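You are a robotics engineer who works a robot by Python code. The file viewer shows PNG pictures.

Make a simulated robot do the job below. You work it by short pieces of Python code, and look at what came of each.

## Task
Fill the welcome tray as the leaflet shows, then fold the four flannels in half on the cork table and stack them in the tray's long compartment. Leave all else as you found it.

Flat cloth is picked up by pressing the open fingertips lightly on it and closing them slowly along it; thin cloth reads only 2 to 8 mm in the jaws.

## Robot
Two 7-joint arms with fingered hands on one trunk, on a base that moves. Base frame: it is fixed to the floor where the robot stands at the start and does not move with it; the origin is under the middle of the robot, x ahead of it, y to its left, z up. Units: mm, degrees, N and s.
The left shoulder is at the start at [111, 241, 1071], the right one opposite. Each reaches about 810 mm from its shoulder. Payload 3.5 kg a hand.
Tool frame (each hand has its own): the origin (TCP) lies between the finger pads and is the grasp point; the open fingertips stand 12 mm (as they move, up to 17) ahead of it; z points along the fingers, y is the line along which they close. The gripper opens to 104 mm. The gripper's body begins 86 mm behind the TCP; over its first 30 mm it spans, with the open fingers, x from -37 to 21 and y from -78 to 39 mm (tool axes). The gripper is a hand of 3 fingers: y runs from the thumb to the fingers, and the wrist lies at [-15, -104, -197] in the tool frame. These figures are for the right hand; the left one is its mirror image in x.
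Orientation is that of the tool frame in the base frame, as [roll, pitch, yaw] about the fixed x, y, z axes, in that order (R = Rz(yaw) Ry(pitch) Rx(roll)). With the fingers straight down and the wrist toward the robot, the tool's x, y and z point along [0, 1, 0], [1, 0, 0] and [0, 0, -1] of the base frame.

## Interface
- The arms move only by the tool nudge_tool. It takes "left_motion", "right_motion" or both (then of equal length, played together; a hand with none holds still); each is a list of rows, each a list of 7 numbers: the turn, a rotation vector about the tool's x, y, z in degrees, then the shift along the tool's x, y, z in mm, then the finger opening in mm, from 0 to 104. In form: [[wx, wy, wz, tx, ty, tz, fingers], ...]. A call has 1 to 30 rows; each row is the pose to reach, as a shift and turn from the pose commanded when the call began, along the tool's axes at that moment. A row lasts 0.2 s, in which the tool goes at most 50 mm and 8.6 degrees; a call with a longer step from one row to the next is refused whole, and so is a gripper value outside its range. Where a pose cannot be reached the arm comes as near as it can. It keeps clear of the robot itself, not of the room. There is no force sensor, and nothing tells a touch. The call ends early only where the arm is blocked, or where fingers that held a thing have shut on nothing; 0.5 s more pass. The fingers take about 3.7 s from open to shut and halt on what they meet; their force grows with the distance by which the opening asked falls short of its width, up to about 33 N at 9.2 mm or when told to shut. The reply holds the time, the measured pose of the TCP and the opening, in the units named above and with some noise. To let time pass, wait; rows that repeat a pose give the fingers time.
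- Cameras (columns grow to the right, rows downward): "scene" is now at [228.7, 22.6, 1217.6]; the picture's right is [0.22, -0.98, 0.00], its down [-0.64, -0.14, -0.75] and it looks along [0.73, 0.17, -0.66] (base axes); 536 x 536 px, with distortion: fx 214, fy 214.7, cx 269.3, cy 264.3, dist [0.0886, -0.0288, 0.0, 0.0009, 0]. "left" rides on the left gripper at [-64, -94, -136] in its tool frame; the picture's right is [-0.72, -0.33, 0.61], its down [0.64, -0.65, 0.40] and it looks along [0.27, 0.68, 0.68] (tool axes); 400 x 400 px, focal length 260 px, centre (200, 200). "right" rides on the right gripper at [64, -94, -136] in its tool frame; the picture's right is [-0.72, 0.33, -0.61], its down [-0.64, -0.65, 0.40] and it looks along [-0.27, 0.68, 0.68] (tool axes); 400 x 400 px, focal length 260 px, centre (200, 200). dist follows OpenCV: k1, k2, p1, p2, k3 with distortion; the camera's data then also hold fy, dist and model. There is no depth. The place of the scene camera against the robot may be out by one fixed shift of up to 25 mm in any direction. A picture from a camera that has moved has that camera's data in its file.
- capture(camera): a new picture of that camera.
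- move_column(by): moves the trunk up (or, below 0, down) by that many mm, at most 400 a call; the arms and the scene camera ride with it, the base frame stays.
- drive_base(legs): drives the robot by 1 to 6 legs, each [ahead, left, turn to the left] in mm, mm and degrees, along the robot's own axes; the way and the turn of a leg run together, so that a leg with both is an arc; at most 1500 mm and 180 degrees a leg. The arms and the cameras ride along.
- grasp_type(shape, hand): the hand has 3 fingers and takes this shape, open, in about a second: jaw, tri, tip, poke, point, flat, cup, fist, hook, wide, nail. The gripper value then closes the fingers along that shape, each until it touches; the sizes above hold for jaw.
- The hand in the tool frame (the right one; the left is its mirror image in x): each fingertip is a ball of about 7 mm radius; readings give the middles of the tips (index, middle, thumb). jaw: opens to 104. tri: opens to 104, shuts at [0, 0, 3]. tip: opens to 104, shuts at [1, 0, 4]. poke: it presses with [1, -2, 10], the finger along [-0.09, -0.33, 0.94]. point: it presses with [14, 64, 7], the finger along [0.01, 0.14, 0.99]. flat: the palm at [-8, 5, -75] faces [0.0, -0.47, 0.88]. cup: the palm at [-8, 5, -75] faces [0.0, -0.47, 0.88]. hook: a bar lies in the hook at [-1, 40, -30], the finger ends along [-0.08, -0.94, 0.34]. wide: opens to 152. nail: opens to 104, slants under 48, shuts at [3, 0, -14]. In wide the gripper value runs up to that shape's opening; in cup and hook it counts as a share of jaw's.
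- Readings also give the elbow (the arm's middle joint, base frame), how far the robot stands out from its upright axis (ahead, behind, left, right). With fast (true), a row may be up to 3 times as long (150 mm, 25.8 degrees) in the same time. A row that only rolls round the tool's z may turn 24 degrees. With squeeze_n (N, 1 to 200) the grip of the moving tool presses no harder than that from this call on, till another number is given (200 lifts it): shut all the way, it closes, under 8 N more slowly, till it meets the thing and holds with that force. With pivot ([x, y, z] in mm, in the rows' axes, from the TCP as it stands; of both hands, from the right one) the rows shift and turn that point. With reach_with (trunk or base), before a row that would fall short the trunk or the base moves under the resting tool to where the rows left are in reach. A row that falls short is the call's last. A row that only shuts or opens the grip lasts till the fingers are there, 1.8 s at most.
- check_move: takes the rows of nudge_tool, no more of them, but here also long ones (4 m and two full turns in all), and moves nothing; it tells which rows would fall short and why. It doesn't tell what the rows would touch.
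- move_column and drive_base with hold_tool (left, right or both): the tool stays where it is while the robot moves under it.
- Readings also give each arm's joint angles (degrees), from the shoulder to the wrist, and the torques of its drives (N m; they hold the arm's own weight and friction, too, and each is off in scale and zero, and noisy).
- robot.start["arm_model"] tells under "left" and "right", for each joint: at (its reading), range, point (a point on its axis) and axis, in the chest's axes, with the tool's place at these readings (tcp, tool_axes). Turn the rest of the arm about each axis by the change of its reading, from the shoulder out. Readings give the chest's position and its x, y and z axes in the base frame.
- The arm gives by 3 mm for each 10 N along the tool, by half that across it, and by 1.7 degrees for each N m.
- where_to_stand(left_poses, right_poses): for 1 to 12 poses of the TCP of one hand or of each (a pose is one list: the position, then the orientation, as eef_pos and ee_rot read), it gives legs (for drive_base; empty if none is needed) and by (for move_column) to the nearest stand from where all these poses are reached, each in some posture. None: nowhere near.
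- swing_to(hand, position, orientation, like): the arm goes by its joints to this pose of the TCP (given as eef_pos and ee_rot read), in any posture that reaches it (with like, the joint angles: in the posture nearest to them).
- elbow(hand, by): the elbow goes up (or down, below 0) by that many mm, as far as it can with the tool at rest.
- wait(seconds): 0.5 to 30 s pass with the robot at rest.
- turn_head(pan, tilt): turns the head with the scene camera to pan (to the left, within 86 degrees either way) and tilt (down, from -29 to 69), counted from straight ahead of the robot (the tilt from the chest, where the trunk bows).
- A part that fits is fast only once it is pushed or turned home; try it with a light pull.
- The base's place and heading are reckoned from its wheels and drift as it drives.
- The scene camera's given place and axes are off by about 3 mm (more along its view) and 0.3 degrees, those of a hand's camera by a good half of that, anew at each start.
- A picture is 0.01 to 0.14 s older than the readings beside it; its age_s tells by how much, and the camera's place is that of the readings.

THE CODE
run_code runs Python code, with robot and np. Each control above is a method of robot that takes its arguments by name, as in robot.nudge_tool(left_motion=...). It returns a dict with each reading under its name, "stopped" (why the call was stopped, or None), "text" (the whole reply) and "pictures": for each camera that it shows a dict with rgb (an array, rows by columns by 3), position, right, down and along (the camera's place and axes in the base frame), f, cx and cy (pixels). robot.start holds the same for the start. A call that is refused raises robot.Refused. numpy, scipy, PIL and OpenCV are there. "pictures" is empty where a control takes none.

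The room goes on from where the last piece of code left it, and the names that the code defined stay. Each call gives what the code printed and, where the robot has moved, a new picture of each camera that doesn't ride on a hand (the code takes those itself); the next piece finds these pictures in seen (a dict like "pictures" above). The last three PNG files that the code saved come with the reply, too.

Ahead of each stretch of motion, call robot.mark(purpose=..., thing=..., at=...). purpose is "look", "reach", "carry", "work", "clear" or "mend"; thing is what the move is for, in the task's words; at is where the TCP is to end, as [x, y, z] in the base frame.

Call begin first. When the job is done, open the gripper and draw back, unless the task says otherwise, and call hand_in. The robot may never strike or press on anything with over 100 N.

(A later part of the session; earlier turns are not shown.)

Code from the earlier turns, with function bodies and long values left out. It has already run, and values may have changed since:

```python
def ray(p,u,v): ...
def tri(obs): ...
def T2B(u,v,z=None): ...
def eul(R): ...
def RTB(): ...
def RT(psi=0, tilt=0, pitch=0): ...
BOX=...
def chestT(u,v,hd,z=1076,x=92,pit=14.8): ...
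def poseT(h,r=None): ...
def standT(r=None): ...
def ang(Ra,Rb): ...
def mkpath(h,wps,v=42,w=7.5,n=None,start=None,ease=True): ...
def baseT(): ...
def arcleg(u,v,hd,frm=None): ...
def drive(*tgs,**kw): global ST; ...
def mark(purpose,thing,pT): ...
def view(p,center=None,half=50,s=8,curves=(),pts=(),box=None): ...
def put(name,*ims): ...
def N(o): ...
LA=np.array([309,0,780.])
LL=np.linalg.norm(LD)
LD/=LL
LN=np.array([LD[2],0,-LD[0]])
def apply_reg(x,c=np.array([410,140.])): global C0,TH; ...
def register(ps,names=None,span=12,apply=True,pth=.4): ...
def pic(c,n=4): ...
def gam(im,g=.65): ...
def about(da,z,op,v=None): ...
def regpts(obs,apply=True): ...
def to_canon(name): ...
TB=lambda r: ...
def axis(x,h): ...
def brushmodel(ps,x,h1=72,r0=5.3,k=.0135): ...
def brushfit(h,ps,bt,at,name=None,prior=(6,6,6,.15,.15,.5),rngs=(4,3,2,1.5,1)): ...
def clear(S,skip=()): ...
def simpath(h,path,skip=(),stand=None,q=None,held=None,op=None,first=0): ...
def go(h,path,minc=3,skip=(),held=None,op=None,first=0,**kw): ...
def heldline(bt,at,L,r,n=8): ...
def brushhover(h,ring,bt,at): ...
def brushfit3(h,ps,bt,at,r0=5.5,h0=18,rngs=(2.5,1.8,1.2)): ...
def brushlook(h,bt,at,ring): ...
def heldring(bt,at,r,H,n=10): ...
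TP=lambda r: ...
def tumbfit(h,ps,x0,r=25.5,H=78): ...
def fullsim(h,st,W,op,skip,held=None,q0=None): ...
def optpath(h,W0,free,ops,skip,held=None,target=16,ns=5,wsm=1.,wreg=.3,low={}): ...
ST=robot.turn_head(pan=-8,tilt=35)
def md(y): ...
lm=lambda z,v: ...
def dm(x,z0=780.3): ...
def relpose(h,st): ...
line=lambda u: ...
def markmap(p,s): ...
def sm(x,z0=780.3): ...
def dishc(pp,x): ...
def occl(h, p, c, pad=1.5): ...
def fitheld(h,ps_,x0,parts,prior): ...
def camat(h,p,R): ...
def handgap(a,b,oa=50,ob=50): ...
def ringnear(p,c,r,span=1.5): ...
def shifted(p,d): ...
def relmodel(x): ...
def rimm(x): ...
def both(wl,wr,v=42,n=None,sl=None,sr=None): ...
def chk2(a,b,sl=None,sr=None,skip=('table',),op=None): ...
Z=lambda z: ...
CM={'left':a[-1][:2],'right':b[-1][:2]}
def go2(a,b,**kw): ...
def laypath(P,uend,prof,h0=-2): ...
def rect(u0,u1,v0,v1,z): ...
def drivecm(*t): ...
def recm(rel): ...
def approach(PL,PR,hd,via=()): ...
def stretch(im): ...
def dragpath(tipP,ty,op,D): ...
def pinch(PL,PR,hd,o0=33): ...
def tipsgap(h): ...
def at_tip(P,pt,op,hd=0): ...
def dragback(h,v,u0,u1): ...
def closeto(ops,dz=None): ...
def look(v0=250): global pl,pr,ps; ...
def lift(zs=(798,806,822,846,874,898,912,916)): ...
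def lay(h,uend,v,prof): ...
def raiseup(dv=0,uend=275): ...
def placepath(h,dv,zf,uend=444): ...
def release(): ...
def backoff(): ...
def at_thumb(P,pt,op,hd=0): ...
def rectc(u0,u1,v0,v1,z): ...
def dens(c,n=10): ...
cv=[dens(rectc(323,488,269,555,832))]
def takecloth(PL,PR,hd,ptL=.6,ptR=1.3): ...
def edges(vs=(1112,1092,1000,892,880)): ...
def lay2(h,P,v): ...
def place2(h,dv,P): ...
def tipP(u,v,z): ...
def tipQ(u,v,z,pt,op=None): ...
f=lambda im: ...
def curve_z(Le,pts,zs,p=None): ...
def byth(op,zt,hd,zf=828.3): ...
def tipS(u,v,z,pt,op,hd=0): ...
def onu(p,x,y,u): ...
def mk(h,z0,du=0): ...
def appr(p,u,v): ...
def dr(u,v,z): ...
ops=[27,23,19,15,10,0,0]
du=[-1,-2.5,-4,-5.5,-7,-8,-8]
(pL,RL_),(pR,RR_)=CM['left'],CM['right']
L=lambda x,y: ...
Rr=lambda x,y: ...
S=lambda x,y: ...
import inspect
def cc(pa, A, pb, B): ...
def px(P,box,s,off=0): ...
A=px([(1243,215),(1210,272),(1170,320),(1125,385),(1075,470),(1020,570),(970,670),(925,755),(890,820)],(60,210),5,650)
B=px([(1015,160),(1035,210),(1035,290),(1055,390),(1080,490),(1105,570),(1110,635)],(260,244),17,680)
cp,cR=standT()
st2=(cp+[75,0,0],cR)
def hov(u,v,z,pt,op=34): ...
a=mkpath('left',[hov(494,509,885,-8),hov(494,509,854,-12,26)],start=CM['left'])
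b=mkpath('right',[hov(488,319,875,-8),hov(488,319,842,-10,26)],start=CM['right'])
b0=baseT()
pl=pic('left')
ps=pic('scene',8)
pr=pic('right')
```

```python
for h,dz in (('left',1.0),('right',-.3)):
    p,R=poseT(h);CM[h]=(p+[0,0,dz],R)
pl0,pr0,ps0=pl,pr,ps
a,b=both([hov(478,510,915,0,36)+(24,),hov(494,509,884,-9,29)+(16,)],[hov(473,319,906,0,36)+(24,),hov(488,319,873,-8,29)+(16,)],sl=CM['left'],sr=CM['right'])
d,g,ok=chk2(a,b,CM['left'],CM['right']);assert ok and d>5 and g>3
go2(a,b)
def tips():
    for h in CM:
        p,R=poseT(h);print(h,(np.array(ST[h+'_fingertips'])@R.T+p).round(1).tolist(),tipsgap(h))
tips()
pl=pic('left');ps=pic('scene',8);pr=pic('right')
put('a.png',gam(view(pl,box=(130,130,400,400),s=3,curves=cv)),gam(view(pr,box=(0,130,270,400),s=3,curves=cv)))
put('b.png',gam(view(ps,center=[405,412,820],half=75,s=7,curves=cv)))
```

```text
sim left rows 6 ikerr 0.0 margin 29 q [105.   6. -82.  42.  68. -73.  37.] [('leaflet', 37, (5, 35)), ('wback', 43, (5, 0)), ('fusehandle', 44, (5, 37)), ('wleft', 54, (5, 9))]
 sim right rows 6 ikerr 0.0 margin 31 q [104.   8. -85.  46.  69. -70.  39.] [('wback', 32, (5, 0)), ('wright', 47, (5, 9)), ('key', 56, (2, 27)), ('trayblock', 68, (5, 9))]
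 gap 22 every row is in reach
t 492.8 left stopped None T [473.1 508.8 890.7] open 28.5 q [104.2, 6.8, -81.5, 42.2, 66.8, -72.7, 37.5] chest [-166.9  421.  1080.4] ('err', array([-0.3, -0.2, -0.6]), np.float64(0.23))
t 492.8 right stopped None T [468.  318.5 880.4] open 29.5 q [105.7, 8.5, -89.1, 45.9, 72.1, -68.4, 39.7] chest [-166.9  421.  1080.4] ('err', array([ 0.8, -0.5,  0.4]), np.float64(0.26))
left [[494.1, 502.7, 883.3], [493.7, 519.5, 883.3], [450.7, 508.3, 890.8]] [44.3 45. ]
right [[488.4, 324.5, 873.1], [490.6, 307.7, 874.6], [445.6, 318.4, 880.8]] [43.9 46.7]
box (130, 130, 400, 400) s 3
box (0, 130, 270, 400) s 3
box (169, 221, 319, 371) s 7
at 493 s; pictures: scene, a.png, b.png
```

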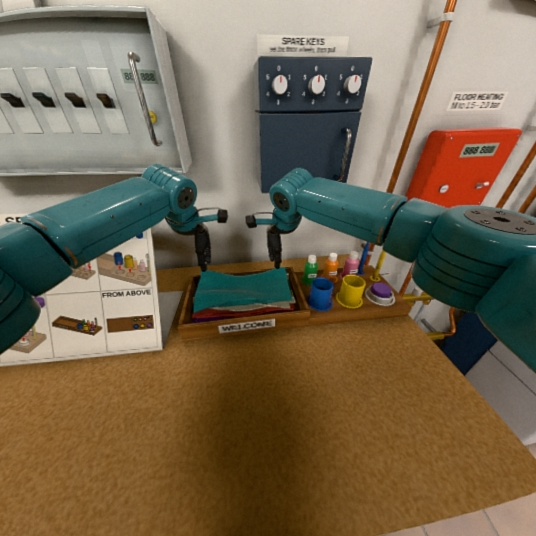

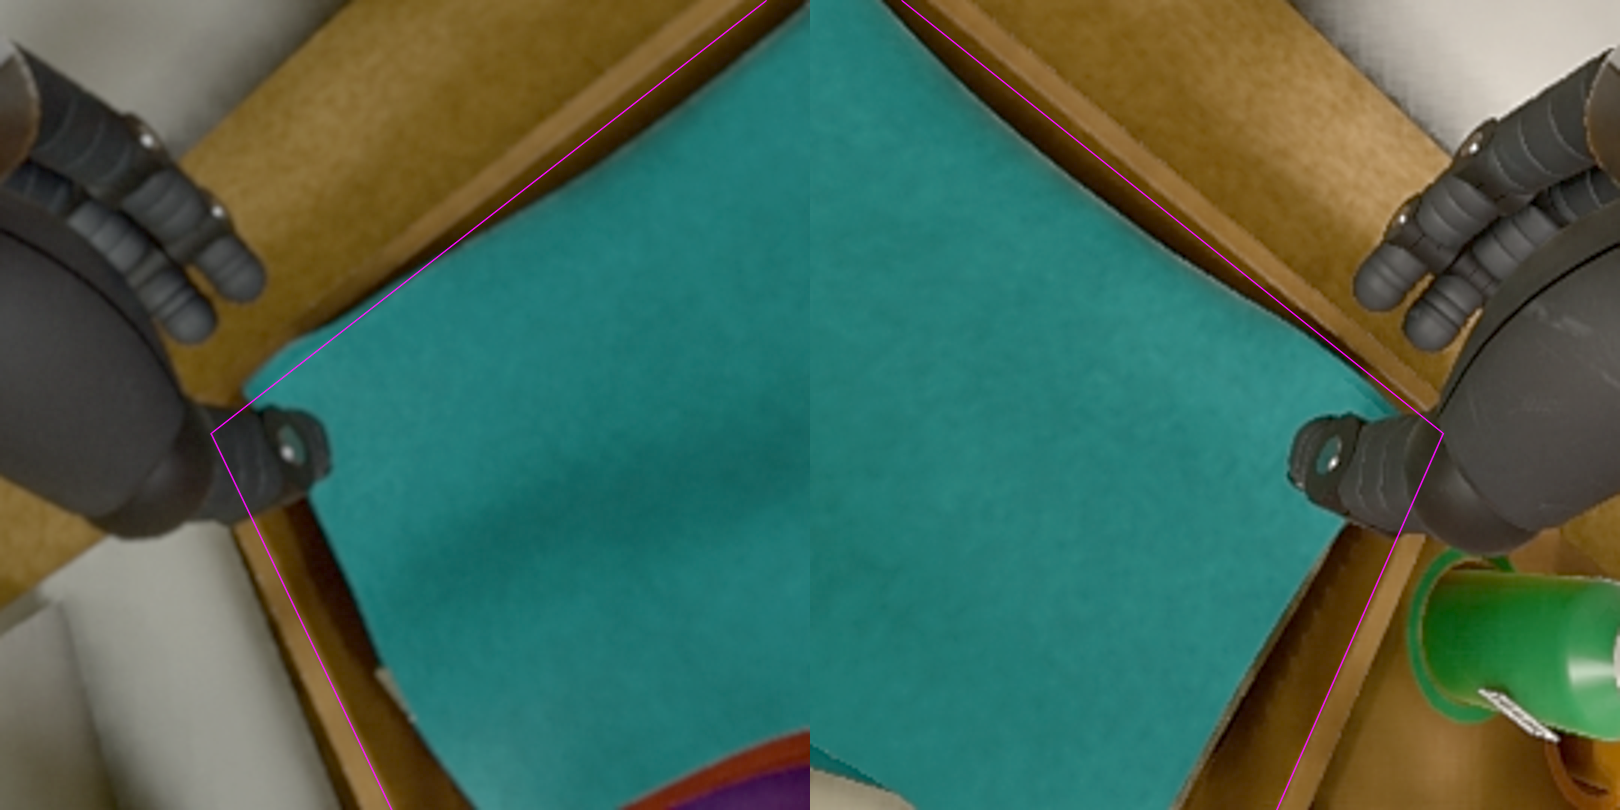

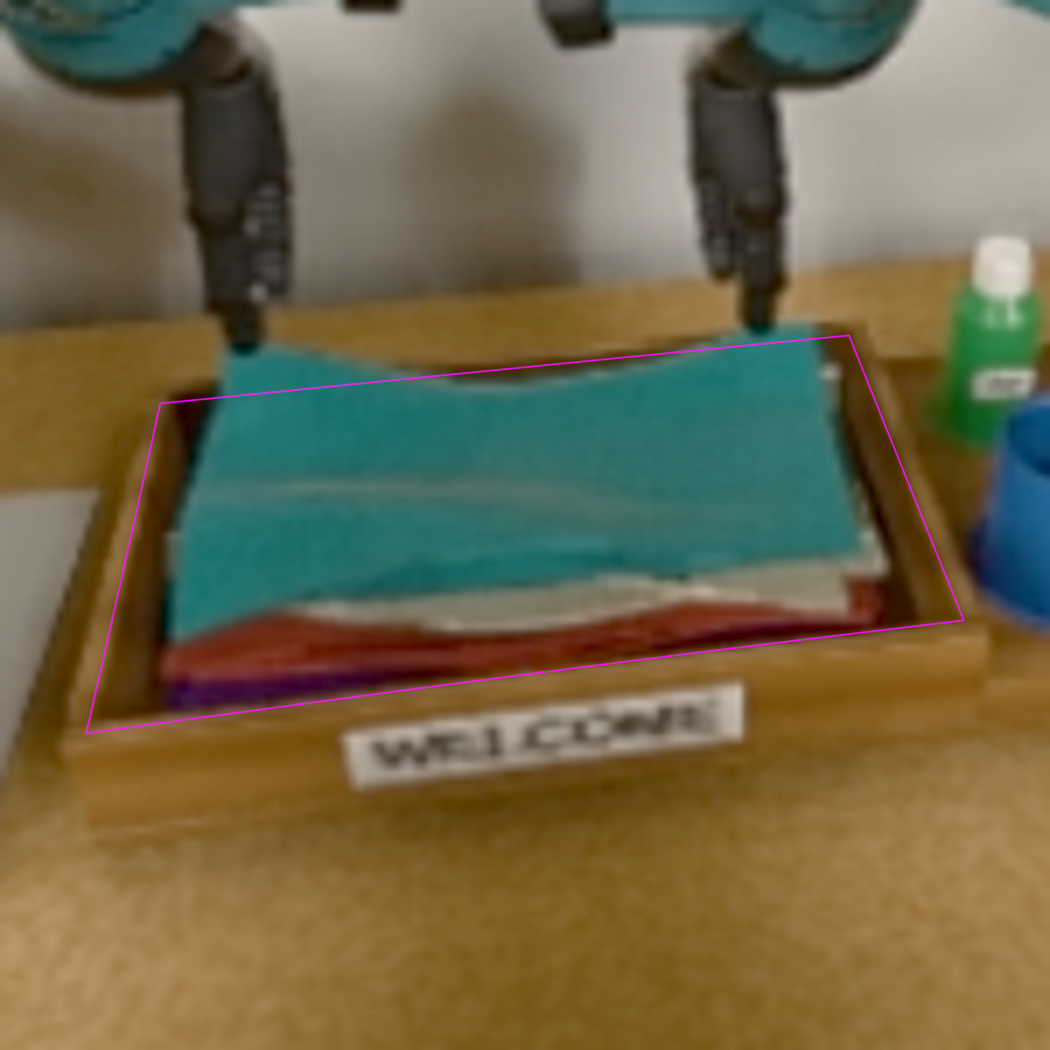

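```python
bl=(130,130);br=(0,130)
print(tri([(pl0,*px([(297,322)],bl,3)[0]),(pl,*px([(243,385)],bl,3)[0])]))
print(tri([(pl0,*px([(297,322)],bl,3)[0]),(pl,*px([(243,385)],bl,3)[0]),(ps,*px([(225,345)],(169,221),7)[0])]))
print(tri([(pr0,*px([(1350,367)],br,3,810)[0]),(ps,*px([(818,326)],(169,221),7)[0])]))
cc(pl,px([(270,360),(300,338),(335,322),(400,285),(480,232),(580,175),(700,90)],bl,3),pl0,px([(297,322),(335,293),(400,260),(480,220),(570,173),(650,122),(730,62),(795,3)],bl,3));print()
cc(pr,px([(1380,393),(1340,358),(1300,328),(1240,292),(1160,240),(1060,168),(960,80)],br,3,810),pr0,px([(1350,367),(1310,333),(1260,295),(1200,265),(1120,215),(1040,155),(975,85),(915,5)],br,3,810))
put('a.png',gam(view(pl,box=(195,210,275,300),s=9)),gam(view(pr,box=(130,205,215,295),s=9)))
```

```text
(array([480.9, 524.8, 861.5]), [0.1, 0.1])
(array([479.6, 523.8, 863.6]), [0.5, 0.3, 0.4])
(array([479.6, 285.3, 844.8]), [0.2, 0.2])
[482.9 515.8 858.6] err 0.0 t 0.6
[483.2 506.  857.1] err 0.1 t 1.1
[480.8 495.7 856.9] err 0.0 t 1.5
[480.  477.2 851.9] err 0.1 t 2.3
[482.6 454.  840.7] err 0.0 t 3.1
[480.8 425.9 834.4] err 0.1 t 4.0
[481.6 391.2 828.6] err 0.0 t 5.2

[479.1 299.7 845.7] err 0.0 t 0.7
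[481.2 313.5 842.8] err 0.1 t 1.4
[480.9 327.4 842.5] err 0.1 t 2.0
[481.6 344.8 835.3] err 0.1 t 2.8
[481.7 369.1 829.8] err 0.0 t 3.6
[481.7 399.6 826.6] err 0.1 t 4.6
[482.5 430.1 829.2] err 0.0 t 5.6
box (195, 210, 275, 300) s 9
box (130, 205, 215, 295) s 9
at 493 s; pictures: a.png
```

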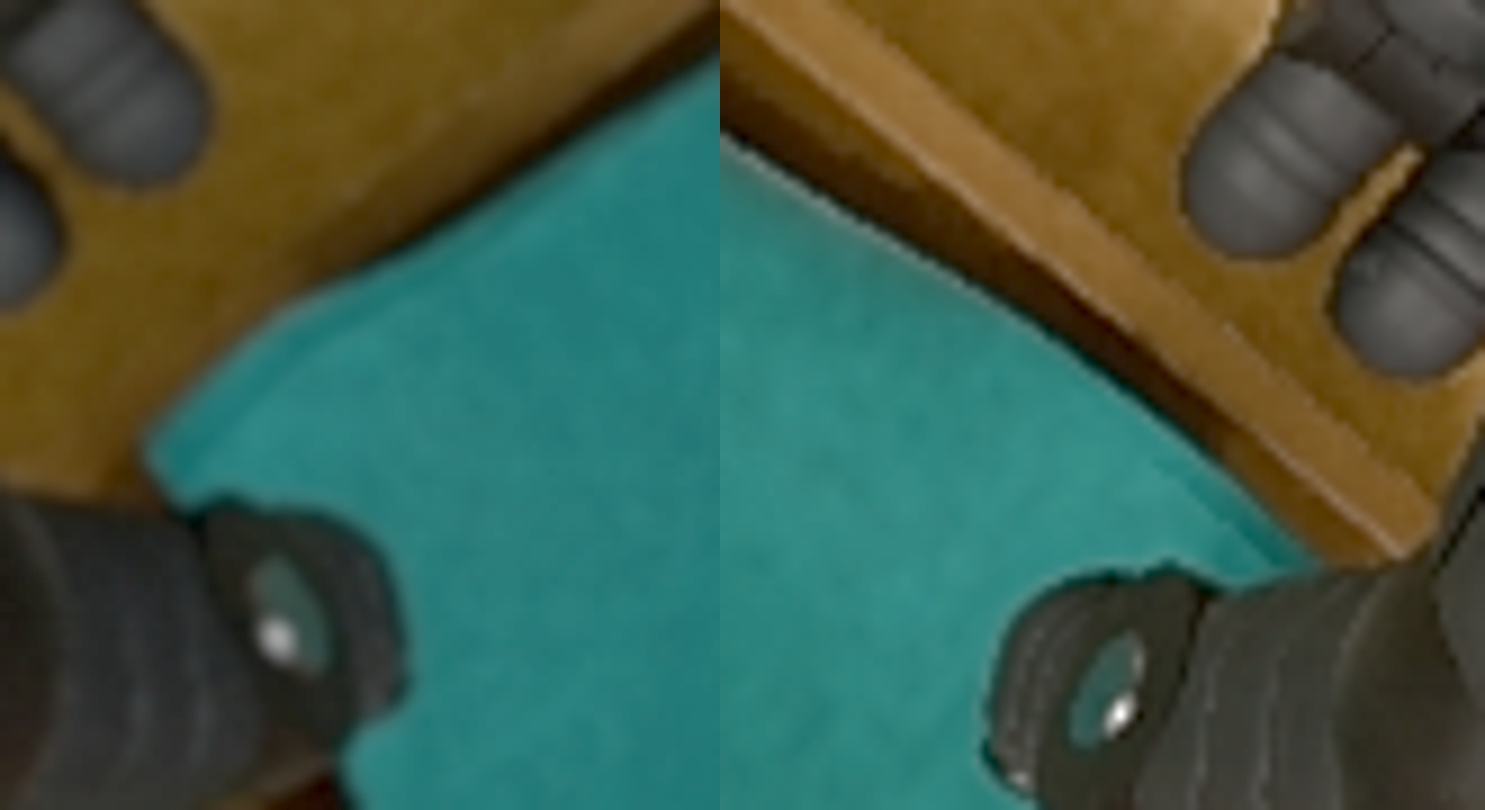

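```python
a=[at_tip([495.5,509,z],-9,o) for z,o in ((874,27),(863,26),(856,26),(854,26))]
b=[at_tip([493,318.5,z],-7,o) for z,o in ((863,27),(851,26),(843.5,26),(841.2,26))]
d,g,ok=chk2(a,b,CM['left'],CM['right']);print(d,g,ok);assert ok and d>1 and g>3
go2(a,b);tips()
(pL,RL_),(pR,RR_)=CM['left'],CM['right']
ops=[22.5,19,15.5,12];du=[-1.5,-3,-4.5,-6];dzr=[0,0,-.7,-1.5]
go2([(pL+[x,0,0],RL_,o) for o,x in zip(ops,du)],[(pR+[x,0,z],RR_,o) for o,x,z in zip(ops,du,dzr)],squeeze_n=25);tips()
pl=pic('left');ps=pic('scene',8);pr=pic('right')
put('a.png',gam(view(pl,box=(140,170,320,350),s=4.5)),gam(view(pr,box=(80,170,260,350),s=4.5)))
put('b.png',gam(view(ps,center=[405,412,820],half=75,s=7,curves=cv)))
```

```text
sim left rows 4 ikerr 0.0 margin 29 q [101.   6. -81.  40.  65. -70.  37.] [('wback', 14, (3, 0)), ('wleft', 32, (3, 9)), ('leaflet', 36, (1, 35)), ('fusehandle', 48, (0, 37))]
 sim right rows 4 ikerr 0.0 margin 31 q [101.   8. -86.  44.  67. -66.  40.] [('wback', 1, (3, 0)), ('wright', 31, (3, 9)), ('tfloor', 41, (3, 0)), ('trayblock', 44, (3, 9))]
 gap 23 every row is in reach
0.7000000000000455 22.686621672126037 True
Traceback (most recent call last):
  File "code268", line 4, in <module>
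    d,g,ok=chk2(a,b,CM['left'],CM['right']);print(d,g,ok);assert ok and d>1 and g>3
                                                                 ^^^^^^^^^^^^^^^^^^
AssertionError
at 493 s; pictures: scene
```

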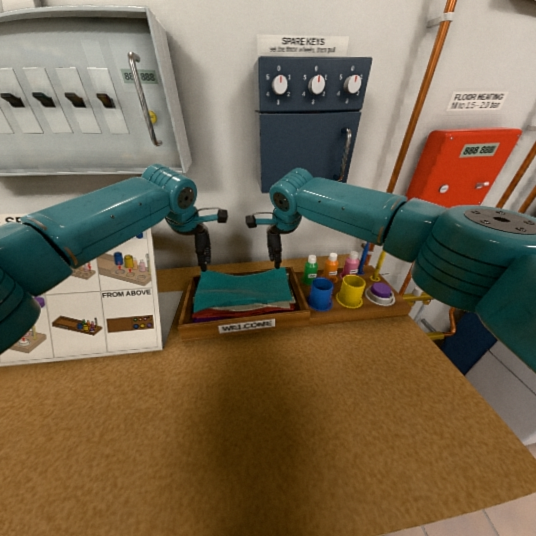

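```python
a=[at_tip([495.5,509,z],-9,o) for z,o in ((874,27),(863,26),(856,26),(854,26))]
b=[at_tip([493,318.5,z],-6.5,o) for z,o in ((863,27),(851,26),(844,26),(841.8,26))]
d,g,ok=chk2(a,b,CM['left'],CM['right']);print(d,g,ok);assert ok and d>1 and g>3
go2(a,b);tips()
(pL,RL_),(pR,RR_)=CM['left'],CM['right']
ops=[22.5,19,15.5,12];du=[-1.5,-3,-4.5,-6];dzr=[0,0,-.7,-1.5]
go2([(pL+[x,0,0],RL_,o) for o,x in zip(ops,du)],[(pR+[x,0,z],RR_,o) for o,x,z in zip(ops,du,dzr)],squeeze_n=25);tips()
pl=pic('left');ps=pic('scene',8);pr=pic('right')
put('a.png',gam(view(pl,box=(140,170,320,350),s=4.5)),gam(view(pr,box=(80,170,260,350),s=4.5)))
put('b.png',gam(view(ps,center=[405,412,820],half=75,s=7,curves=cv)))
```

```text
sim left rows 4 ikerr 0.0 margin 29 q [101.   6. -81.  40.  65. -70.  37.] [('wback', 14, (3, 0)), ('wleft', 32, (3, 9)), ('leaflet', 36, (1, 35)), ('fusehandle', 48, (0, 37))]
 sim right rows 4 ikerr 0.0 margin 31 q [101.   8. -86.  45.  66. -66.  41.] [('wback', 1, (3, 0)), ('wright', 31, (3, 9)), ('tfloor', 42, (3, 0)), ('trayblock', 45, (3, 9))]
 gap 23 every row is in reach
1.2999999999999545 23.089991816861428 True
t 494.1 left stopped None T [476.4 509.2 860.6] open 25.6 q [101.2, 5.9, -81.7, 40.1, 65.4, -69.6, 37.1] chest [-167.1  421.  1080.4] ('err', array([ 0.1,  0.2, -0.5]), np.float64(0.23))
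t 494.1 right stopped None T [473.9 317.9 849.7] open 25.3 q [102.4, 8.3, -89.8, 45.5, 69.1, -64.4, 40.9] chest [-167.1  421.  1080.4] ('err', array([ 0.3, -0.6,  1.7]), np.float64(0.24))
left [[495.3, 503.3, 854.0], [495.7, 519.8, 852.9], [455.3, 509.4, 860.6]] [41.  42.5]
right [[493.8, 324.5, 843.4], [493.4, 307.3, 844.8], [451.9, 317.4, 849.3]] [42.9 43. ]
t 495.4 left stopped None T [470.5 508.7 860.3] open 15.6 q [101.0, 7.7, -81.9, 44.3, 64.8, -70.5, 39.5] chest [-166.9  421.  1080.4] ('err', array([ 0.1, -0.3, -0.8]), np.float64(0.23))
t 495.4 right stopped None T [468.1 317.8 847.3] open 11.8 q [102.3, 9.8, -90.1, 48.9, 68.3, -64.9, 43.0] chest [-166.9  421.  1080.4] ('err', array([ 0.5, -0.7,  0.8]), np.float64(0.15))
left [[482.9, 502.6, 854.8], [485.0, 520.0, 854.2], [458.4, 508.3, 861.0]] [25.8 29.9]
right [[478.0, 325.0, 842.5], [477.2, 306.7, 845.0], [463.7, 318.0, 847.2]] [16.6 17.7]
box (140, 170, 320, 350) s 4.5
box (80, 170, 260, 350) s 4.5
box (169, 221, 319, 371) s 7
at 496 s; pictures: scene, a.png, b.png
```

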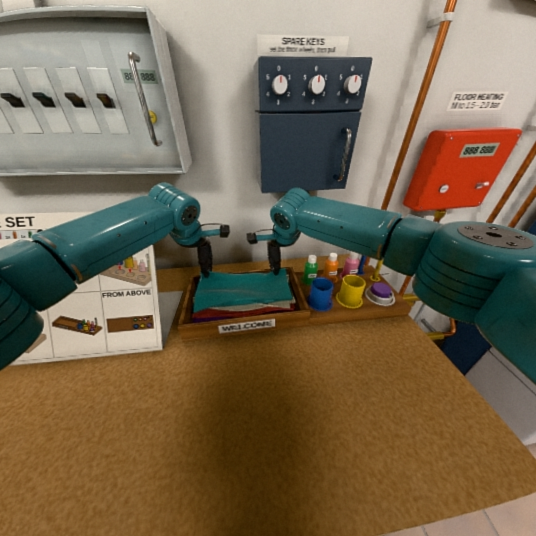

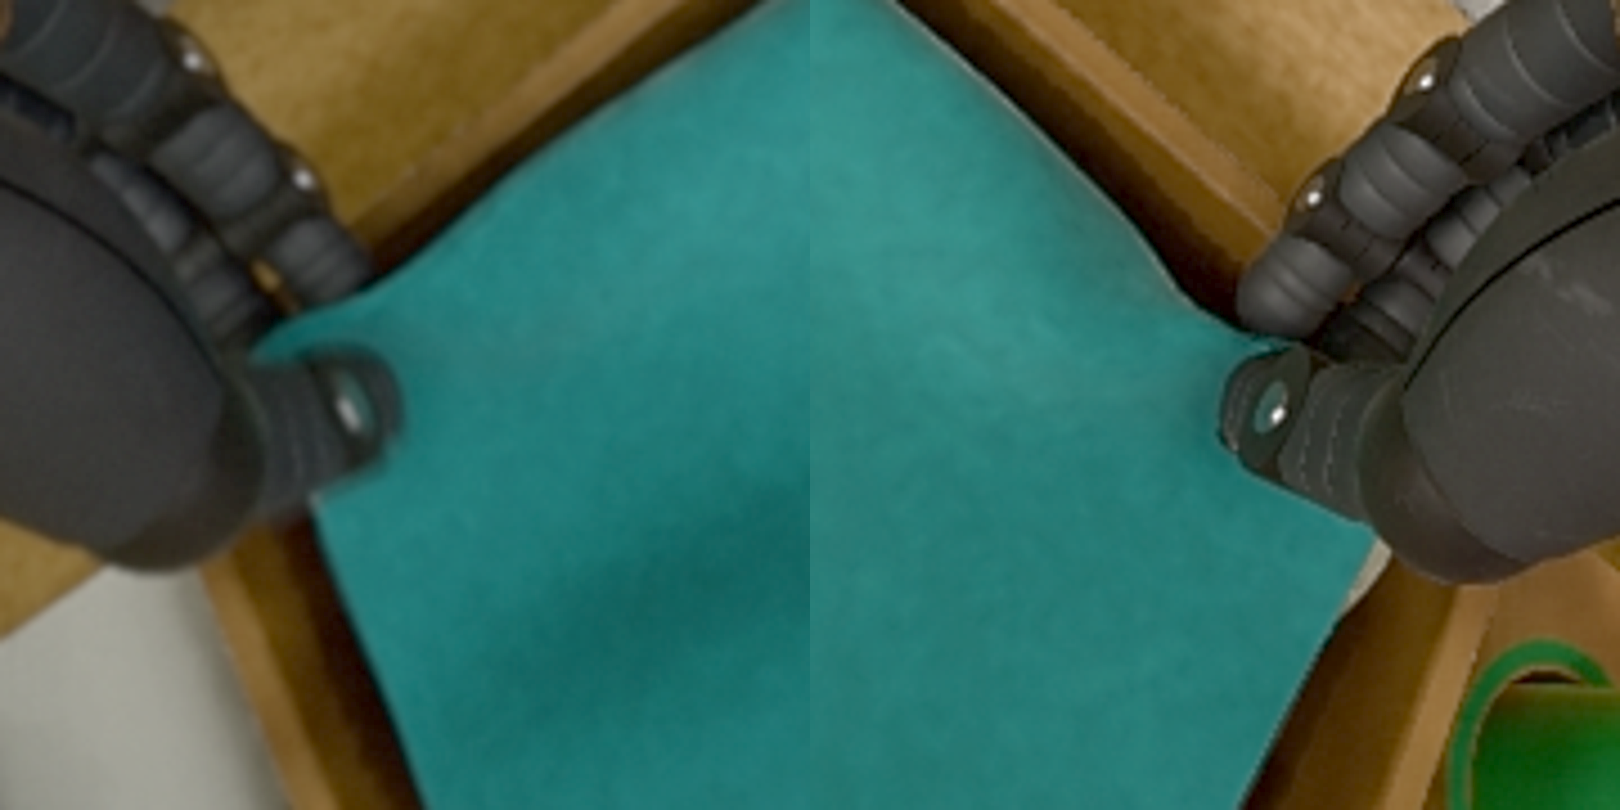

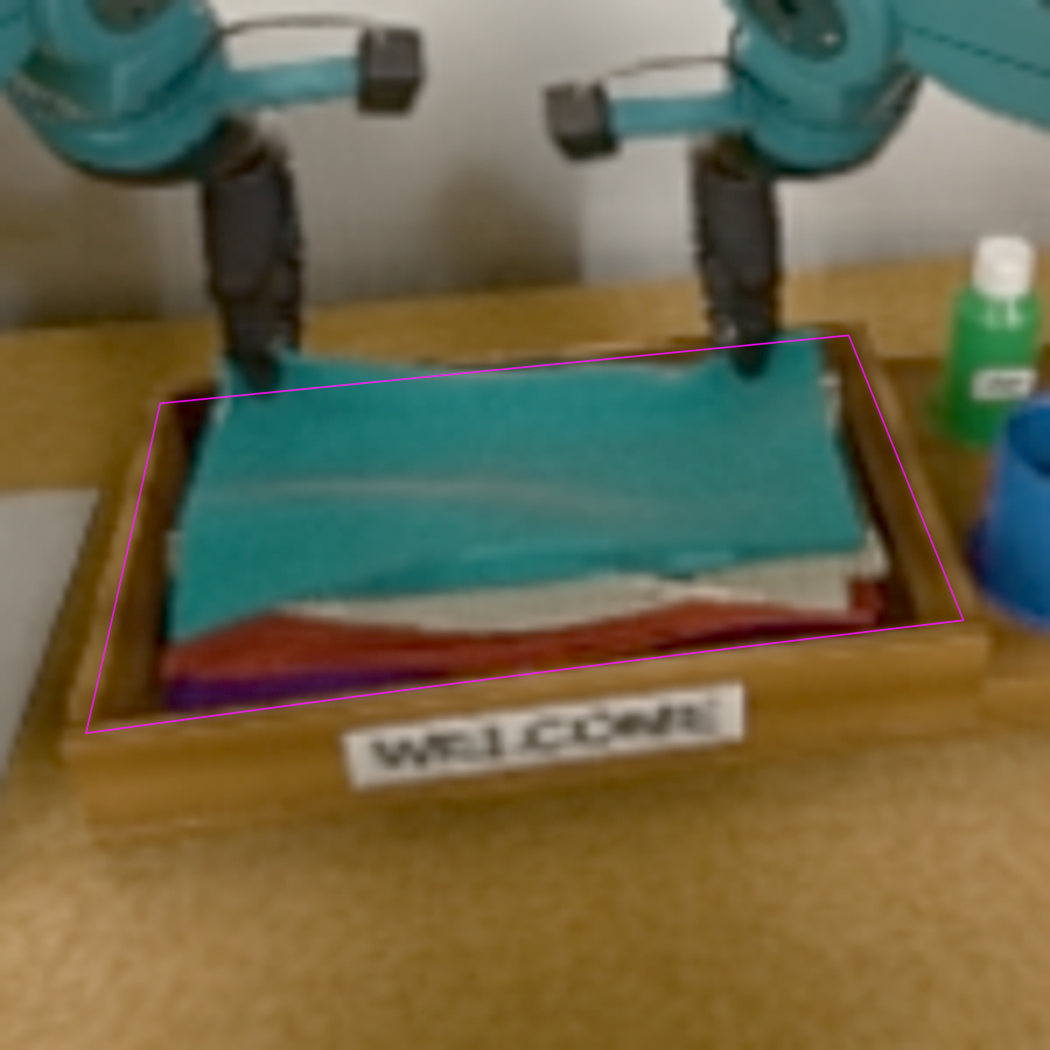

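```python
(pL,RL_),(pR,RR_)=CM['left'],CM['right']
go2([(pL+[-1.5,0,0],RL_,0)]*2,[(pR,RR_,0)]*2,squeeze_n=25);tips()
(pL,RL_),(pR,RR_)=CM['left'],CM['right']
a=[(pL+[du,0,dz],RL_,0) for du,dz in ((-1,4),(-4,13),(-9,24),(-12,30))];b=[(pR+[du,0,dz],RR_,0) for du,dz in ((-1,5),(-3,16),(-6,30),(-9,38))]
go2(a,b);tips()
pl=pic('left');ps=pic('scene',8);pr=pic('right')
put('a.png',gam(view(pl,box=(140,140,400,400),s=3)),gam(view(pr,box=(0,140,260,400),s=3)))
put('b.png',gam(view(ps,center=[405,412,820],half=75,s=7,curves=cv)))
```

```text
t 496.9 left stopped None T [469.5 508.8 860.2] open 7.2 q [101.0, 8.0, -81.9, 45.0, 64.7, -70.7, 39.8] chest [-166.9  421.  1080.4] ('err', array([ 0.6, -0.2, -0.9]), np.float64(0.29))
t 496.9 right stopped None T [468.1 318.  847.5] open 3.9 q [102.3, 9.8, -90.1, 48.9, 68.4, -64.9, 43.0] chest [-166.9  421.  1080.4] ('err', array([ 0.5, -0.5,  1. ]), np.float64(0.15))
left [[477.9, 507.8, 857.4], [476.2, 520.3, 856.6], [463.9, 510.3, 859.6]] [14.4 16.1]
right [[475.6, 325.3, 843.2], [474.4, 307.0, 844.5], [462.1, 317.1, 845.8]] [16.1 16. ]
t 498.3 left stopped None T [456.8 508.8 890.6] open 1.9 q [103.2, 11.1, -80.9, 52.2, 64.9, -75.1, 42.9] chest [-167.1  420.9 1080.9] ('err', array([-0. , -0.2, -0.5]), np.float64(0.29))
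t 498.3 right stopped None T [458.4 317.2 884.8] open 0.4 q [106.6, 12.2, -90.9, 54.4, 70.9, -68.4, 45.1] chest [-167.1  420.9 1080.9] ('err', array([-0.2, -1.3,  0.3]), np.float64(0.15))
left [[463.1, 503.1, 886.9], [462.2, 520.1, 887.8], [451.9, 509.5, 889.4]] [13.2 14.8]
right [[463.9, 324.8, 879.6], [465.2, 306.6, 881.2], [452.4, 316.3, 883.1]] [14.8 16.1]
box (140, 140, 400, 400) s 3
box (0, 140, 260, 400) s 3
box (169, 221, 319, 371) s 7
at 498 s; pictures: scene, a.png, b.png
```

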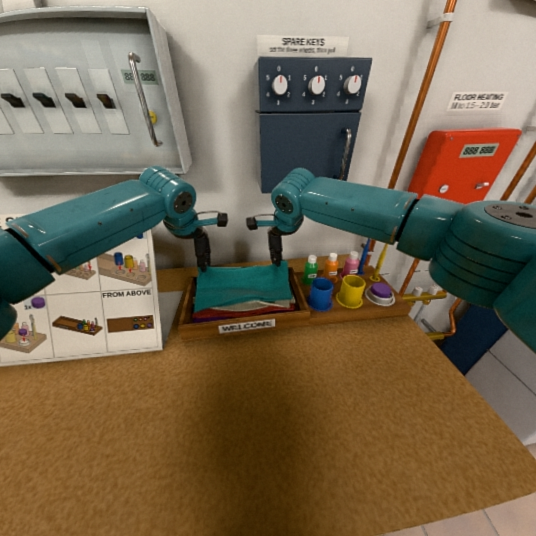

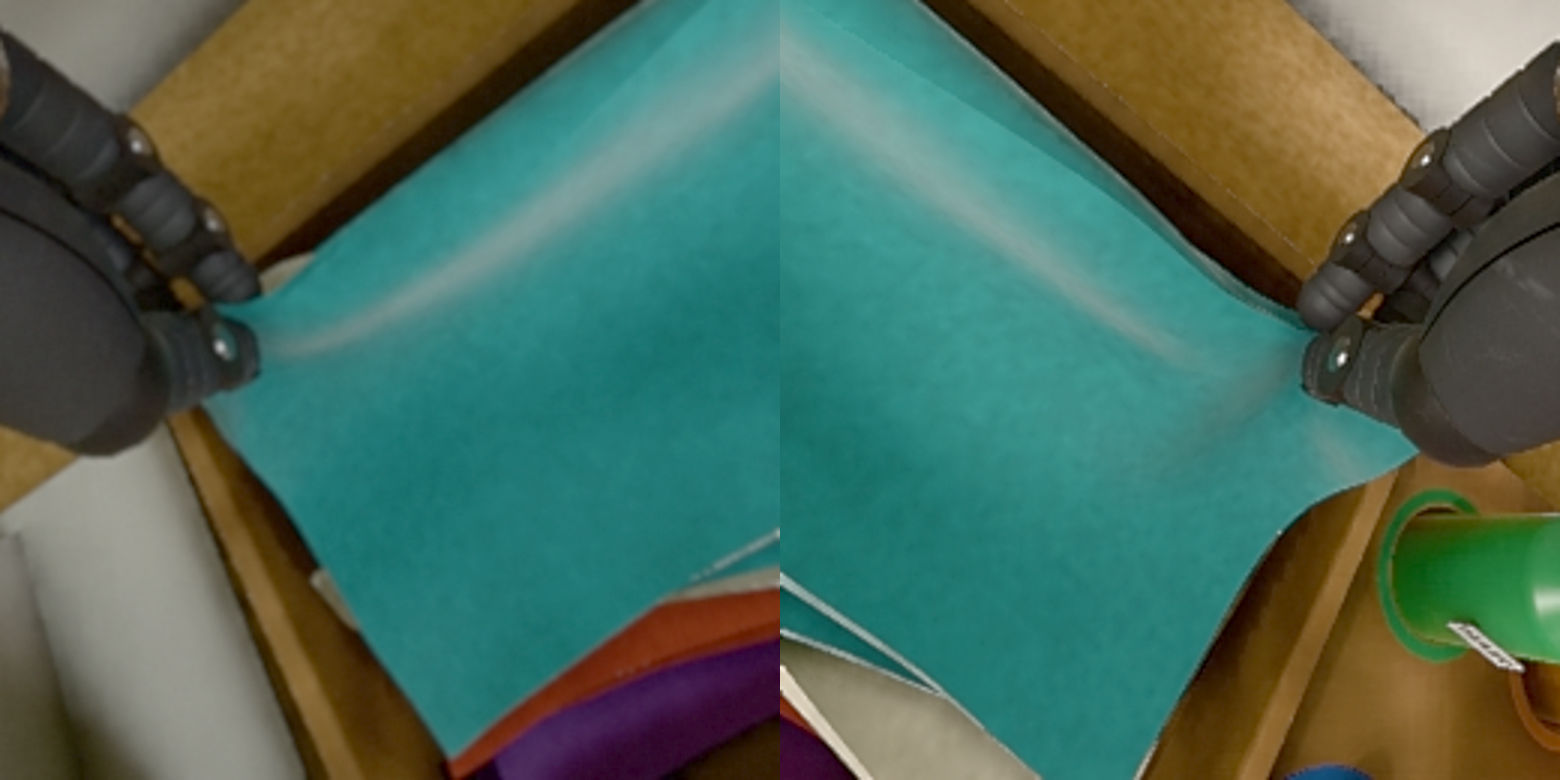

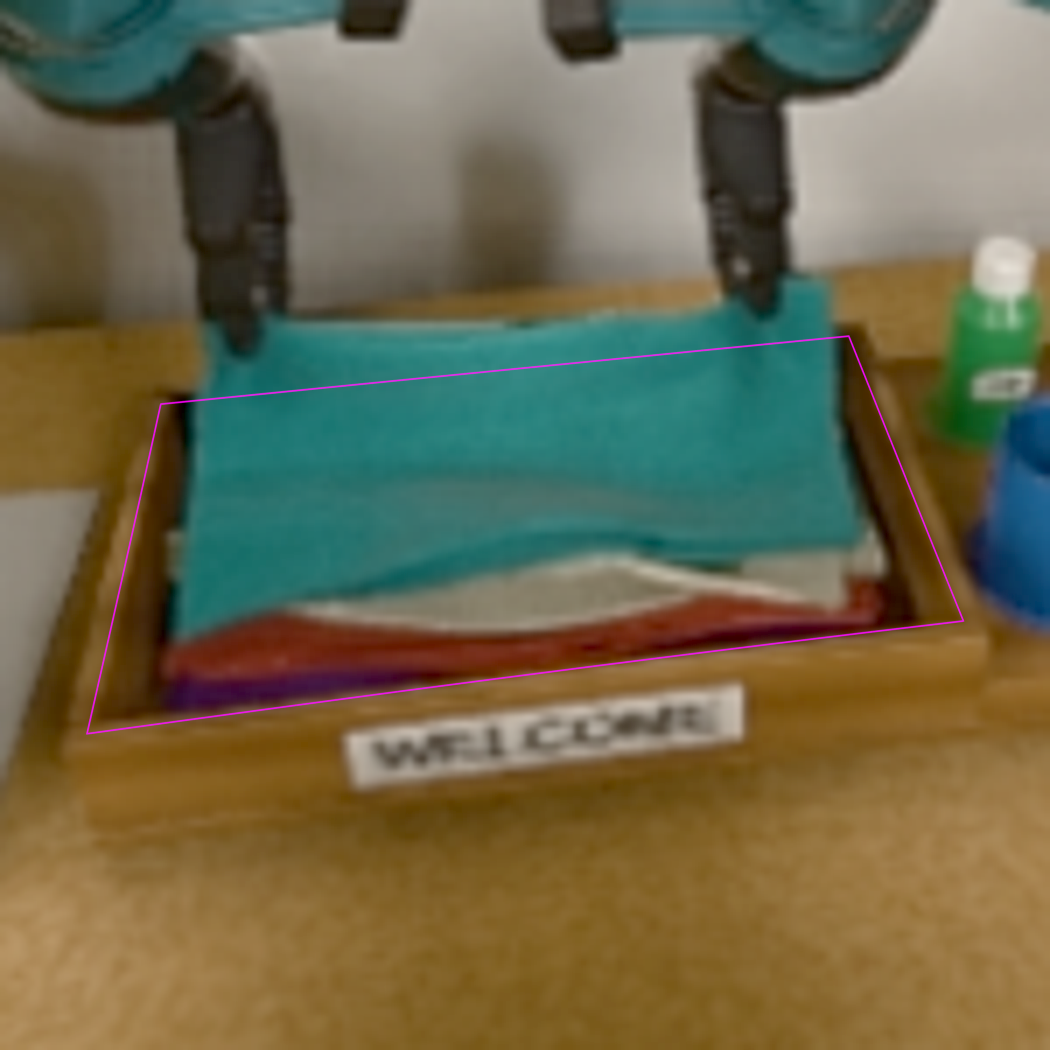

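```python
mark('mend','teal flannel',(385,318,972))
wl=[(np.array([435,510,930.]),RT(0,0,-5),0,20),(np.array([408,511,958.]),RT(0,0,-2),0,22),(np.array([385,511,976.]),RT(0,0,0),0,20)]
wr=[(np.array([435,318,926.]),RT(0,0,-4),0,20),(np.array([408,318,954.]),RT(0,0,-2),0,22),(np.array([385,318,972.]),RT(0,0,0),0,20)]
a,b=both(wl,wr,sl=CM['left'],sr=CM['right'])
d,g,ok=chk2(a,b,CM['left'],CM['right'],op=8);assert ok and d>5 and g>5
go2(a,b);tips()
pl=pic('left');ps=pic('scene',8);pr=pic('right')
put('a.png',gam(view(pl,box=(0,0,400,400),s=2)),gam(view(pr,box=(0,0,400,400),s=2)))
put('b.png',gam(view(ps,center=[405,412,850],half=75,s=7,curves=cv)))
```

```text
sim left rows 8 ikerr 0.0 margin 33 q [115.  26. -86.  88.  66. -82.  64.] [('leaflet', 43, (0, 34)), ('wback', 58, (0, 0)), ('wleft', 62, (0, 9)), ('fusehandle', 62, (0, 37))]
 sim right rows 8 ikerr 0.0 margin 35 q [115.  25. -88.  88.  67. -80.  63.] [('wback', 51, (0, 0)), ('key', 53, (2, 27)), ('wright', 59, (0, 9)), ('green', 65, (0, 9))]
 gap 22 every row is in reach
t 500.6 left stopped None T [385.  511.  975.2] open 1.2 q [111.5, 25.4, -81.8, 88.3, 63.2, -84.6, 63.0] chest [-166.9  421.1 1080.5] ('err', array([ 0. ,  0. , -0.8]), np.float64(0.3))
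t 500.6 right stopped None T [385.7 317.3 972.6] open 0.8 q [116.5, 25.5, -89.5, 87.3, 68.1, -78.6, 63.1] chest [-166.9  421.1 1080.5] ('err', array([ 0.7, -0.7,  0.6]), np.float64(0.23))
left [[392.3, 503.8, 972.0], [390.8, 523.1, 972.2], [380.3, 511.7, 973.3]] [14.4 15.5]
right [[391.9, 323.1, 968.9], [392.8, 306.7, 969.8], [379.4, 315.3, 971.1]] [14.9 16. ]
box (0, 0, 400, 400) s 2
box (0, 0, 400, 400) s 2
box (169, 212, 319, 362) s 7
at 503 s; pictures: scene, a.png, b.png
```

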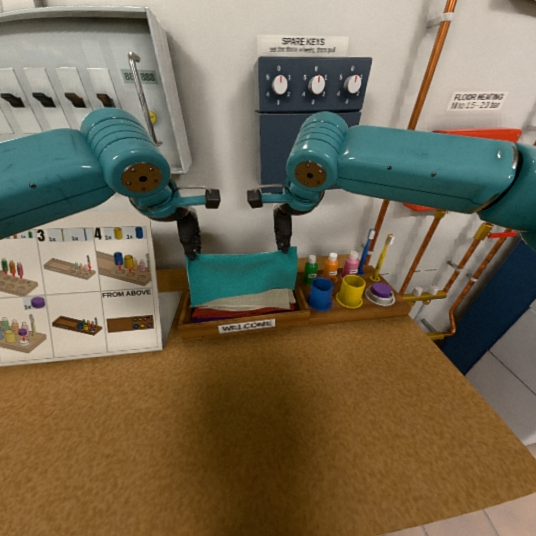

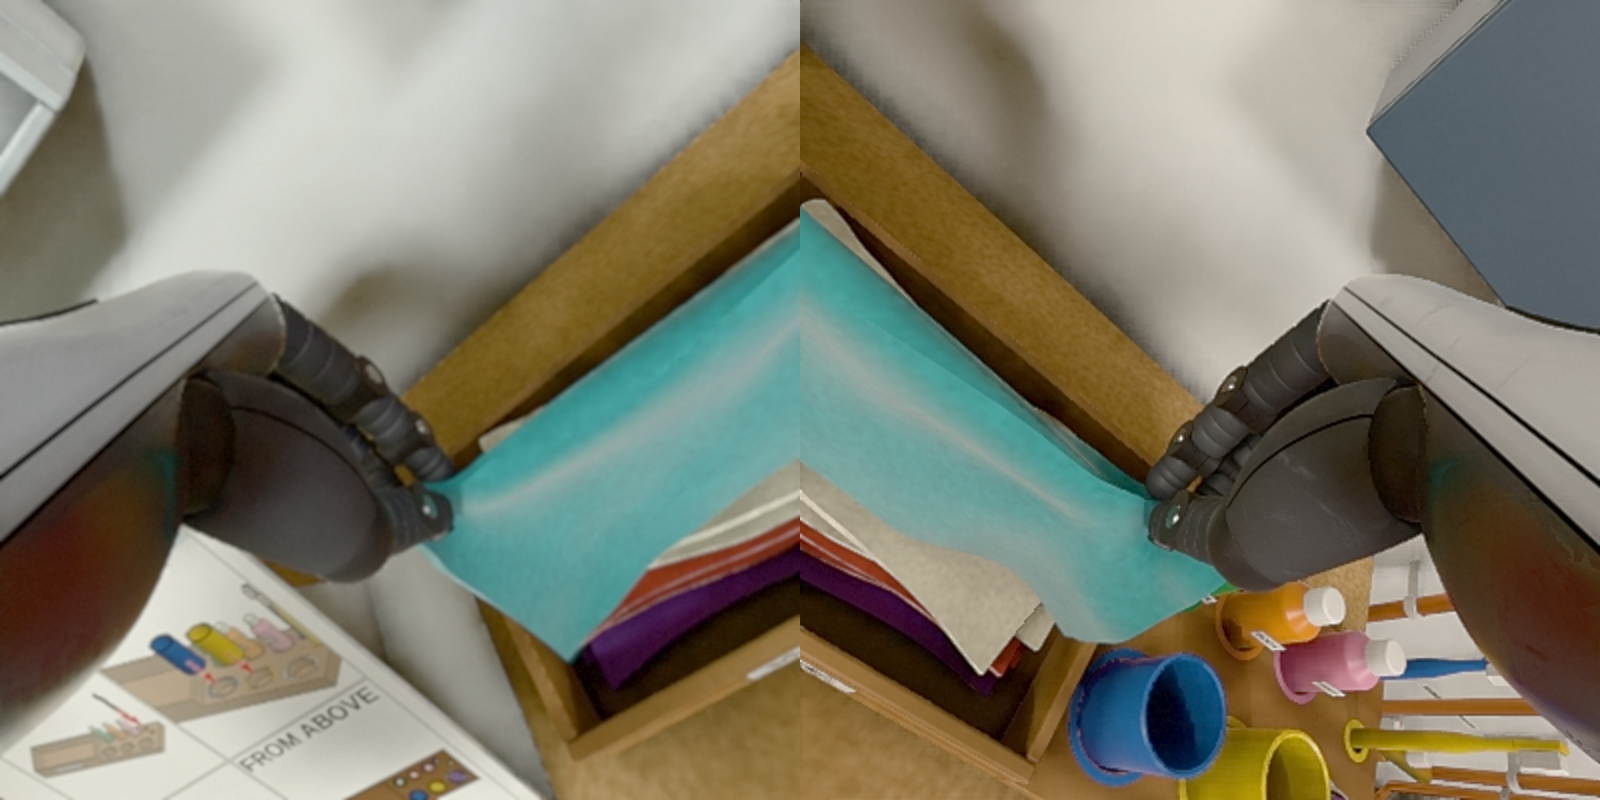

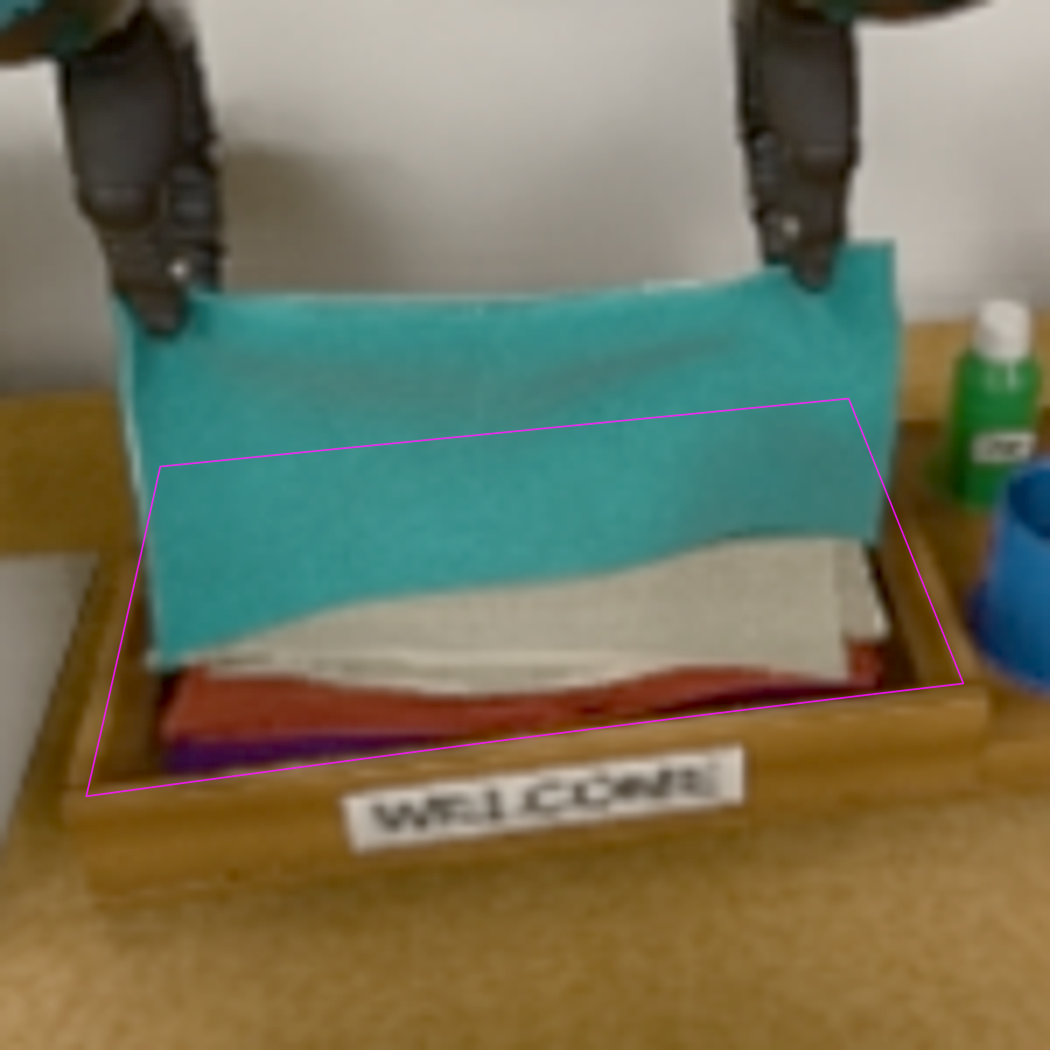

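```python
print(tri([(pl,573/2,660/2),(ps,*px([(157,665)],(169,212),7)[0])]))
print(tri([(pr,(1075-800)/2,640/2),(ps,*px([(877,542)],(169,212),7)[0])]))
cp,cR=standT();st2=(cp+[-73,0,0],cR)
def corklay(v,z0,ztouch,flap,uend=264):
    k=flap/139
    P=[(240,0,0),(204,-8,-4),(166,-22,-9),(136,-36,-14),(120,-48,-16),(118,-60,-16)]
    Q=[(130,913,-12),(162,896,-6),(194,872,0),(224,845,6),(246,821,11),(259,806,13),(264,801,14)]
    r=[(np.array([u,v,z0+(ztouch-z0)*dz/-60]),RT(0,0,pt),0) for u,dz,pt in P]
    return r+[(np.array([118+(u-110)*(uend-118)/154,v,801+(z-801)*(ztouch-801)/118]),RT(0,0,pt),0) for u,z,pt in Q]
for dv in (0,150,200):
    print(dv)
    simpath('left',corklay(511+dv,975,905,125,256),stand=st2,skip=('table',),op=8);simpath('right',corklay(318+dv,972,903,125,256),stand=st2,skip=('table',),op=8)
for dv in (-120,):
    print(dv)
    simpath('left',corklay(511+dv,975,905,125,256),stand=st2,skip=('table',),op=8);simpath('right',corklay(318+dv,972,903,125,256),stand=st2,skip=('table',),op=8)
print(LA,LD,LN,LL)
```

```text
(array([346.5, 530.2, 861.1]), [1.4, 1.4])
(array([365.1, 288.3, 862.7]), [2.2, 2.2])
0
 sim left rows 13 ikerr 0.1 margin 20 q [  95.   32. -100.  113.   24.  -79.   94.] [('wfront', 21, (12, 4)), ('wleft', 33, (12, 13)), ('tfloor', 37, (12, 1)), ('plate', 74, (12, 9))]
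 sim right rows 13 ikerr 0.1 margin 20 q [ 94.  33. -99. 113.  24. -77.  92.] [('wfront', 21, (12, 4)), ('wright', 37, (12, 13)), ('tfloor', 37, (12, 1)), ('trayblock', 50, (12, 12))]
150
 sim left rows 13 ikerr 0.1 margin 13 q [ 85.  60. -89. 120.  23. -63.  79.] [('leaflet', 37, (12, 0)), ('plate', 38, (12, 0)), ('wfront', 85, (12, 4)), ('wleft', 85, (12, 4))]
 sim right rows 13 ikerr 0.1 margin 26 q [  98.    4. -103.   93.   31.  -81.  100.] [('wfront', 21, (12, 4)), ('tfloor', 37, (12, 1)), ('wleft', 74, (12, 4)), ('plate', 117, (12, 1))]
200
 sim left rows 13 ikerr 0.1 margin 15 q [ 83.  67. -86. 118.  26. -55.  73.] [('plate', 38, (12, 0)), ('leaflet', 39, (12, 0)), ('wfront', 133, (12, 4)), ('wleft', 133, (12, 4))]
 sim right rows 13 ikerr 0.1 margin 17 q [  96.   -5. -102.   82.   32.  -81.   98.] [('wfront', 21, (12, 4)), ('wleft', 32, (12, 4)), ('tfloor', 37, (12, 1)), ('plate', 72, (12, 0))]
-120
 sim left rows 13 ikerr 0.1 margin 24 q [  99.    9. -104.   97.   31.  -82.  102.] [('wfront', 21, (12, 4)), ('tfloor', 37, (12, 1)), ('wright', 107, (12, 4)), ('trayblock', 117, (12, 4))]
 sim right rows 13 ikerr 0.1 margin 14 q [ 87.  55. -91. 118.  23. -65.  80.] [('trayblock', 34, (12, 3)), ('blue', 45, (12, 4)), ('wright', 54, (12, 4)), ('wfront', 54, (12, 4))]
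[309.   0. 780.] [0.5 0.  0.9] [ 0.9  0.  -0.5] 303.0412513173743
at 503 s; pictures: none, as the robot has not moved
```

```python
mark('mend','teal flannel',(200,505,950))
b0=baseT();rel=drivecm(b0[0]-73,b0[1],-1.0);recm(rel);print(CM['left'][0],CM['right'][0])
def w_(dv0,z):
    return [(np.array([262,dv0+25,z]),RT(0,0,0),0,30),(np.array([222,dv0+110,z-8]),RT(0,0,-2),0,34),(np.array([190,dv0+185,z-22]),RT(0,0,-6),0,30),(np.array([166,dv0+200,z-34]),RT(0,0,-9),0,22)]
a,b=both(w_(511,974),w_(318,972),sl=CM['left'],sr=CM['right'])
d,g,ok=chk2(a,b,CM['left'],CM['right'],op=8);assert ok and d>10 and g>5
go2(a,b);tips()
pl=pic('left');ps=pic('scene',8);pr=pic('right')
put('a.png',gam(view(pl,box=(0,0,400,400),s=2)),gam(view(pr,box=(0,0,400,400),s=2)))
put('b.png',gam(view(ps,center=[405,412,820],half=70,s=7,curves=cv)))
```

```text
Traceback (most recent call last):
  File "code273", line 3, in <module>
    b0=baseT();rel=drivecm(b0[0]-73,b0[1],-1.0);recm(rel);print(CM['left'][0],CM['right'][0])
                   ~~~~~~~^^^^^^^^^^^^^^^^^^^^^
  File "code145", line 13, in drivecm
    drive(*t);return rel
    ~~~~~^^^^
  File "code12", line 73, in drive
    for t in tgs: legs.append(arcleg(*t,frm=frm));frm=t
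                              ~~~~~~^^^^^^^^^^^^
TypeError: arcleg() argument after * must be an iterable, not numpy.float64
at 503 s; pictures: none, as the robot has not moved
```

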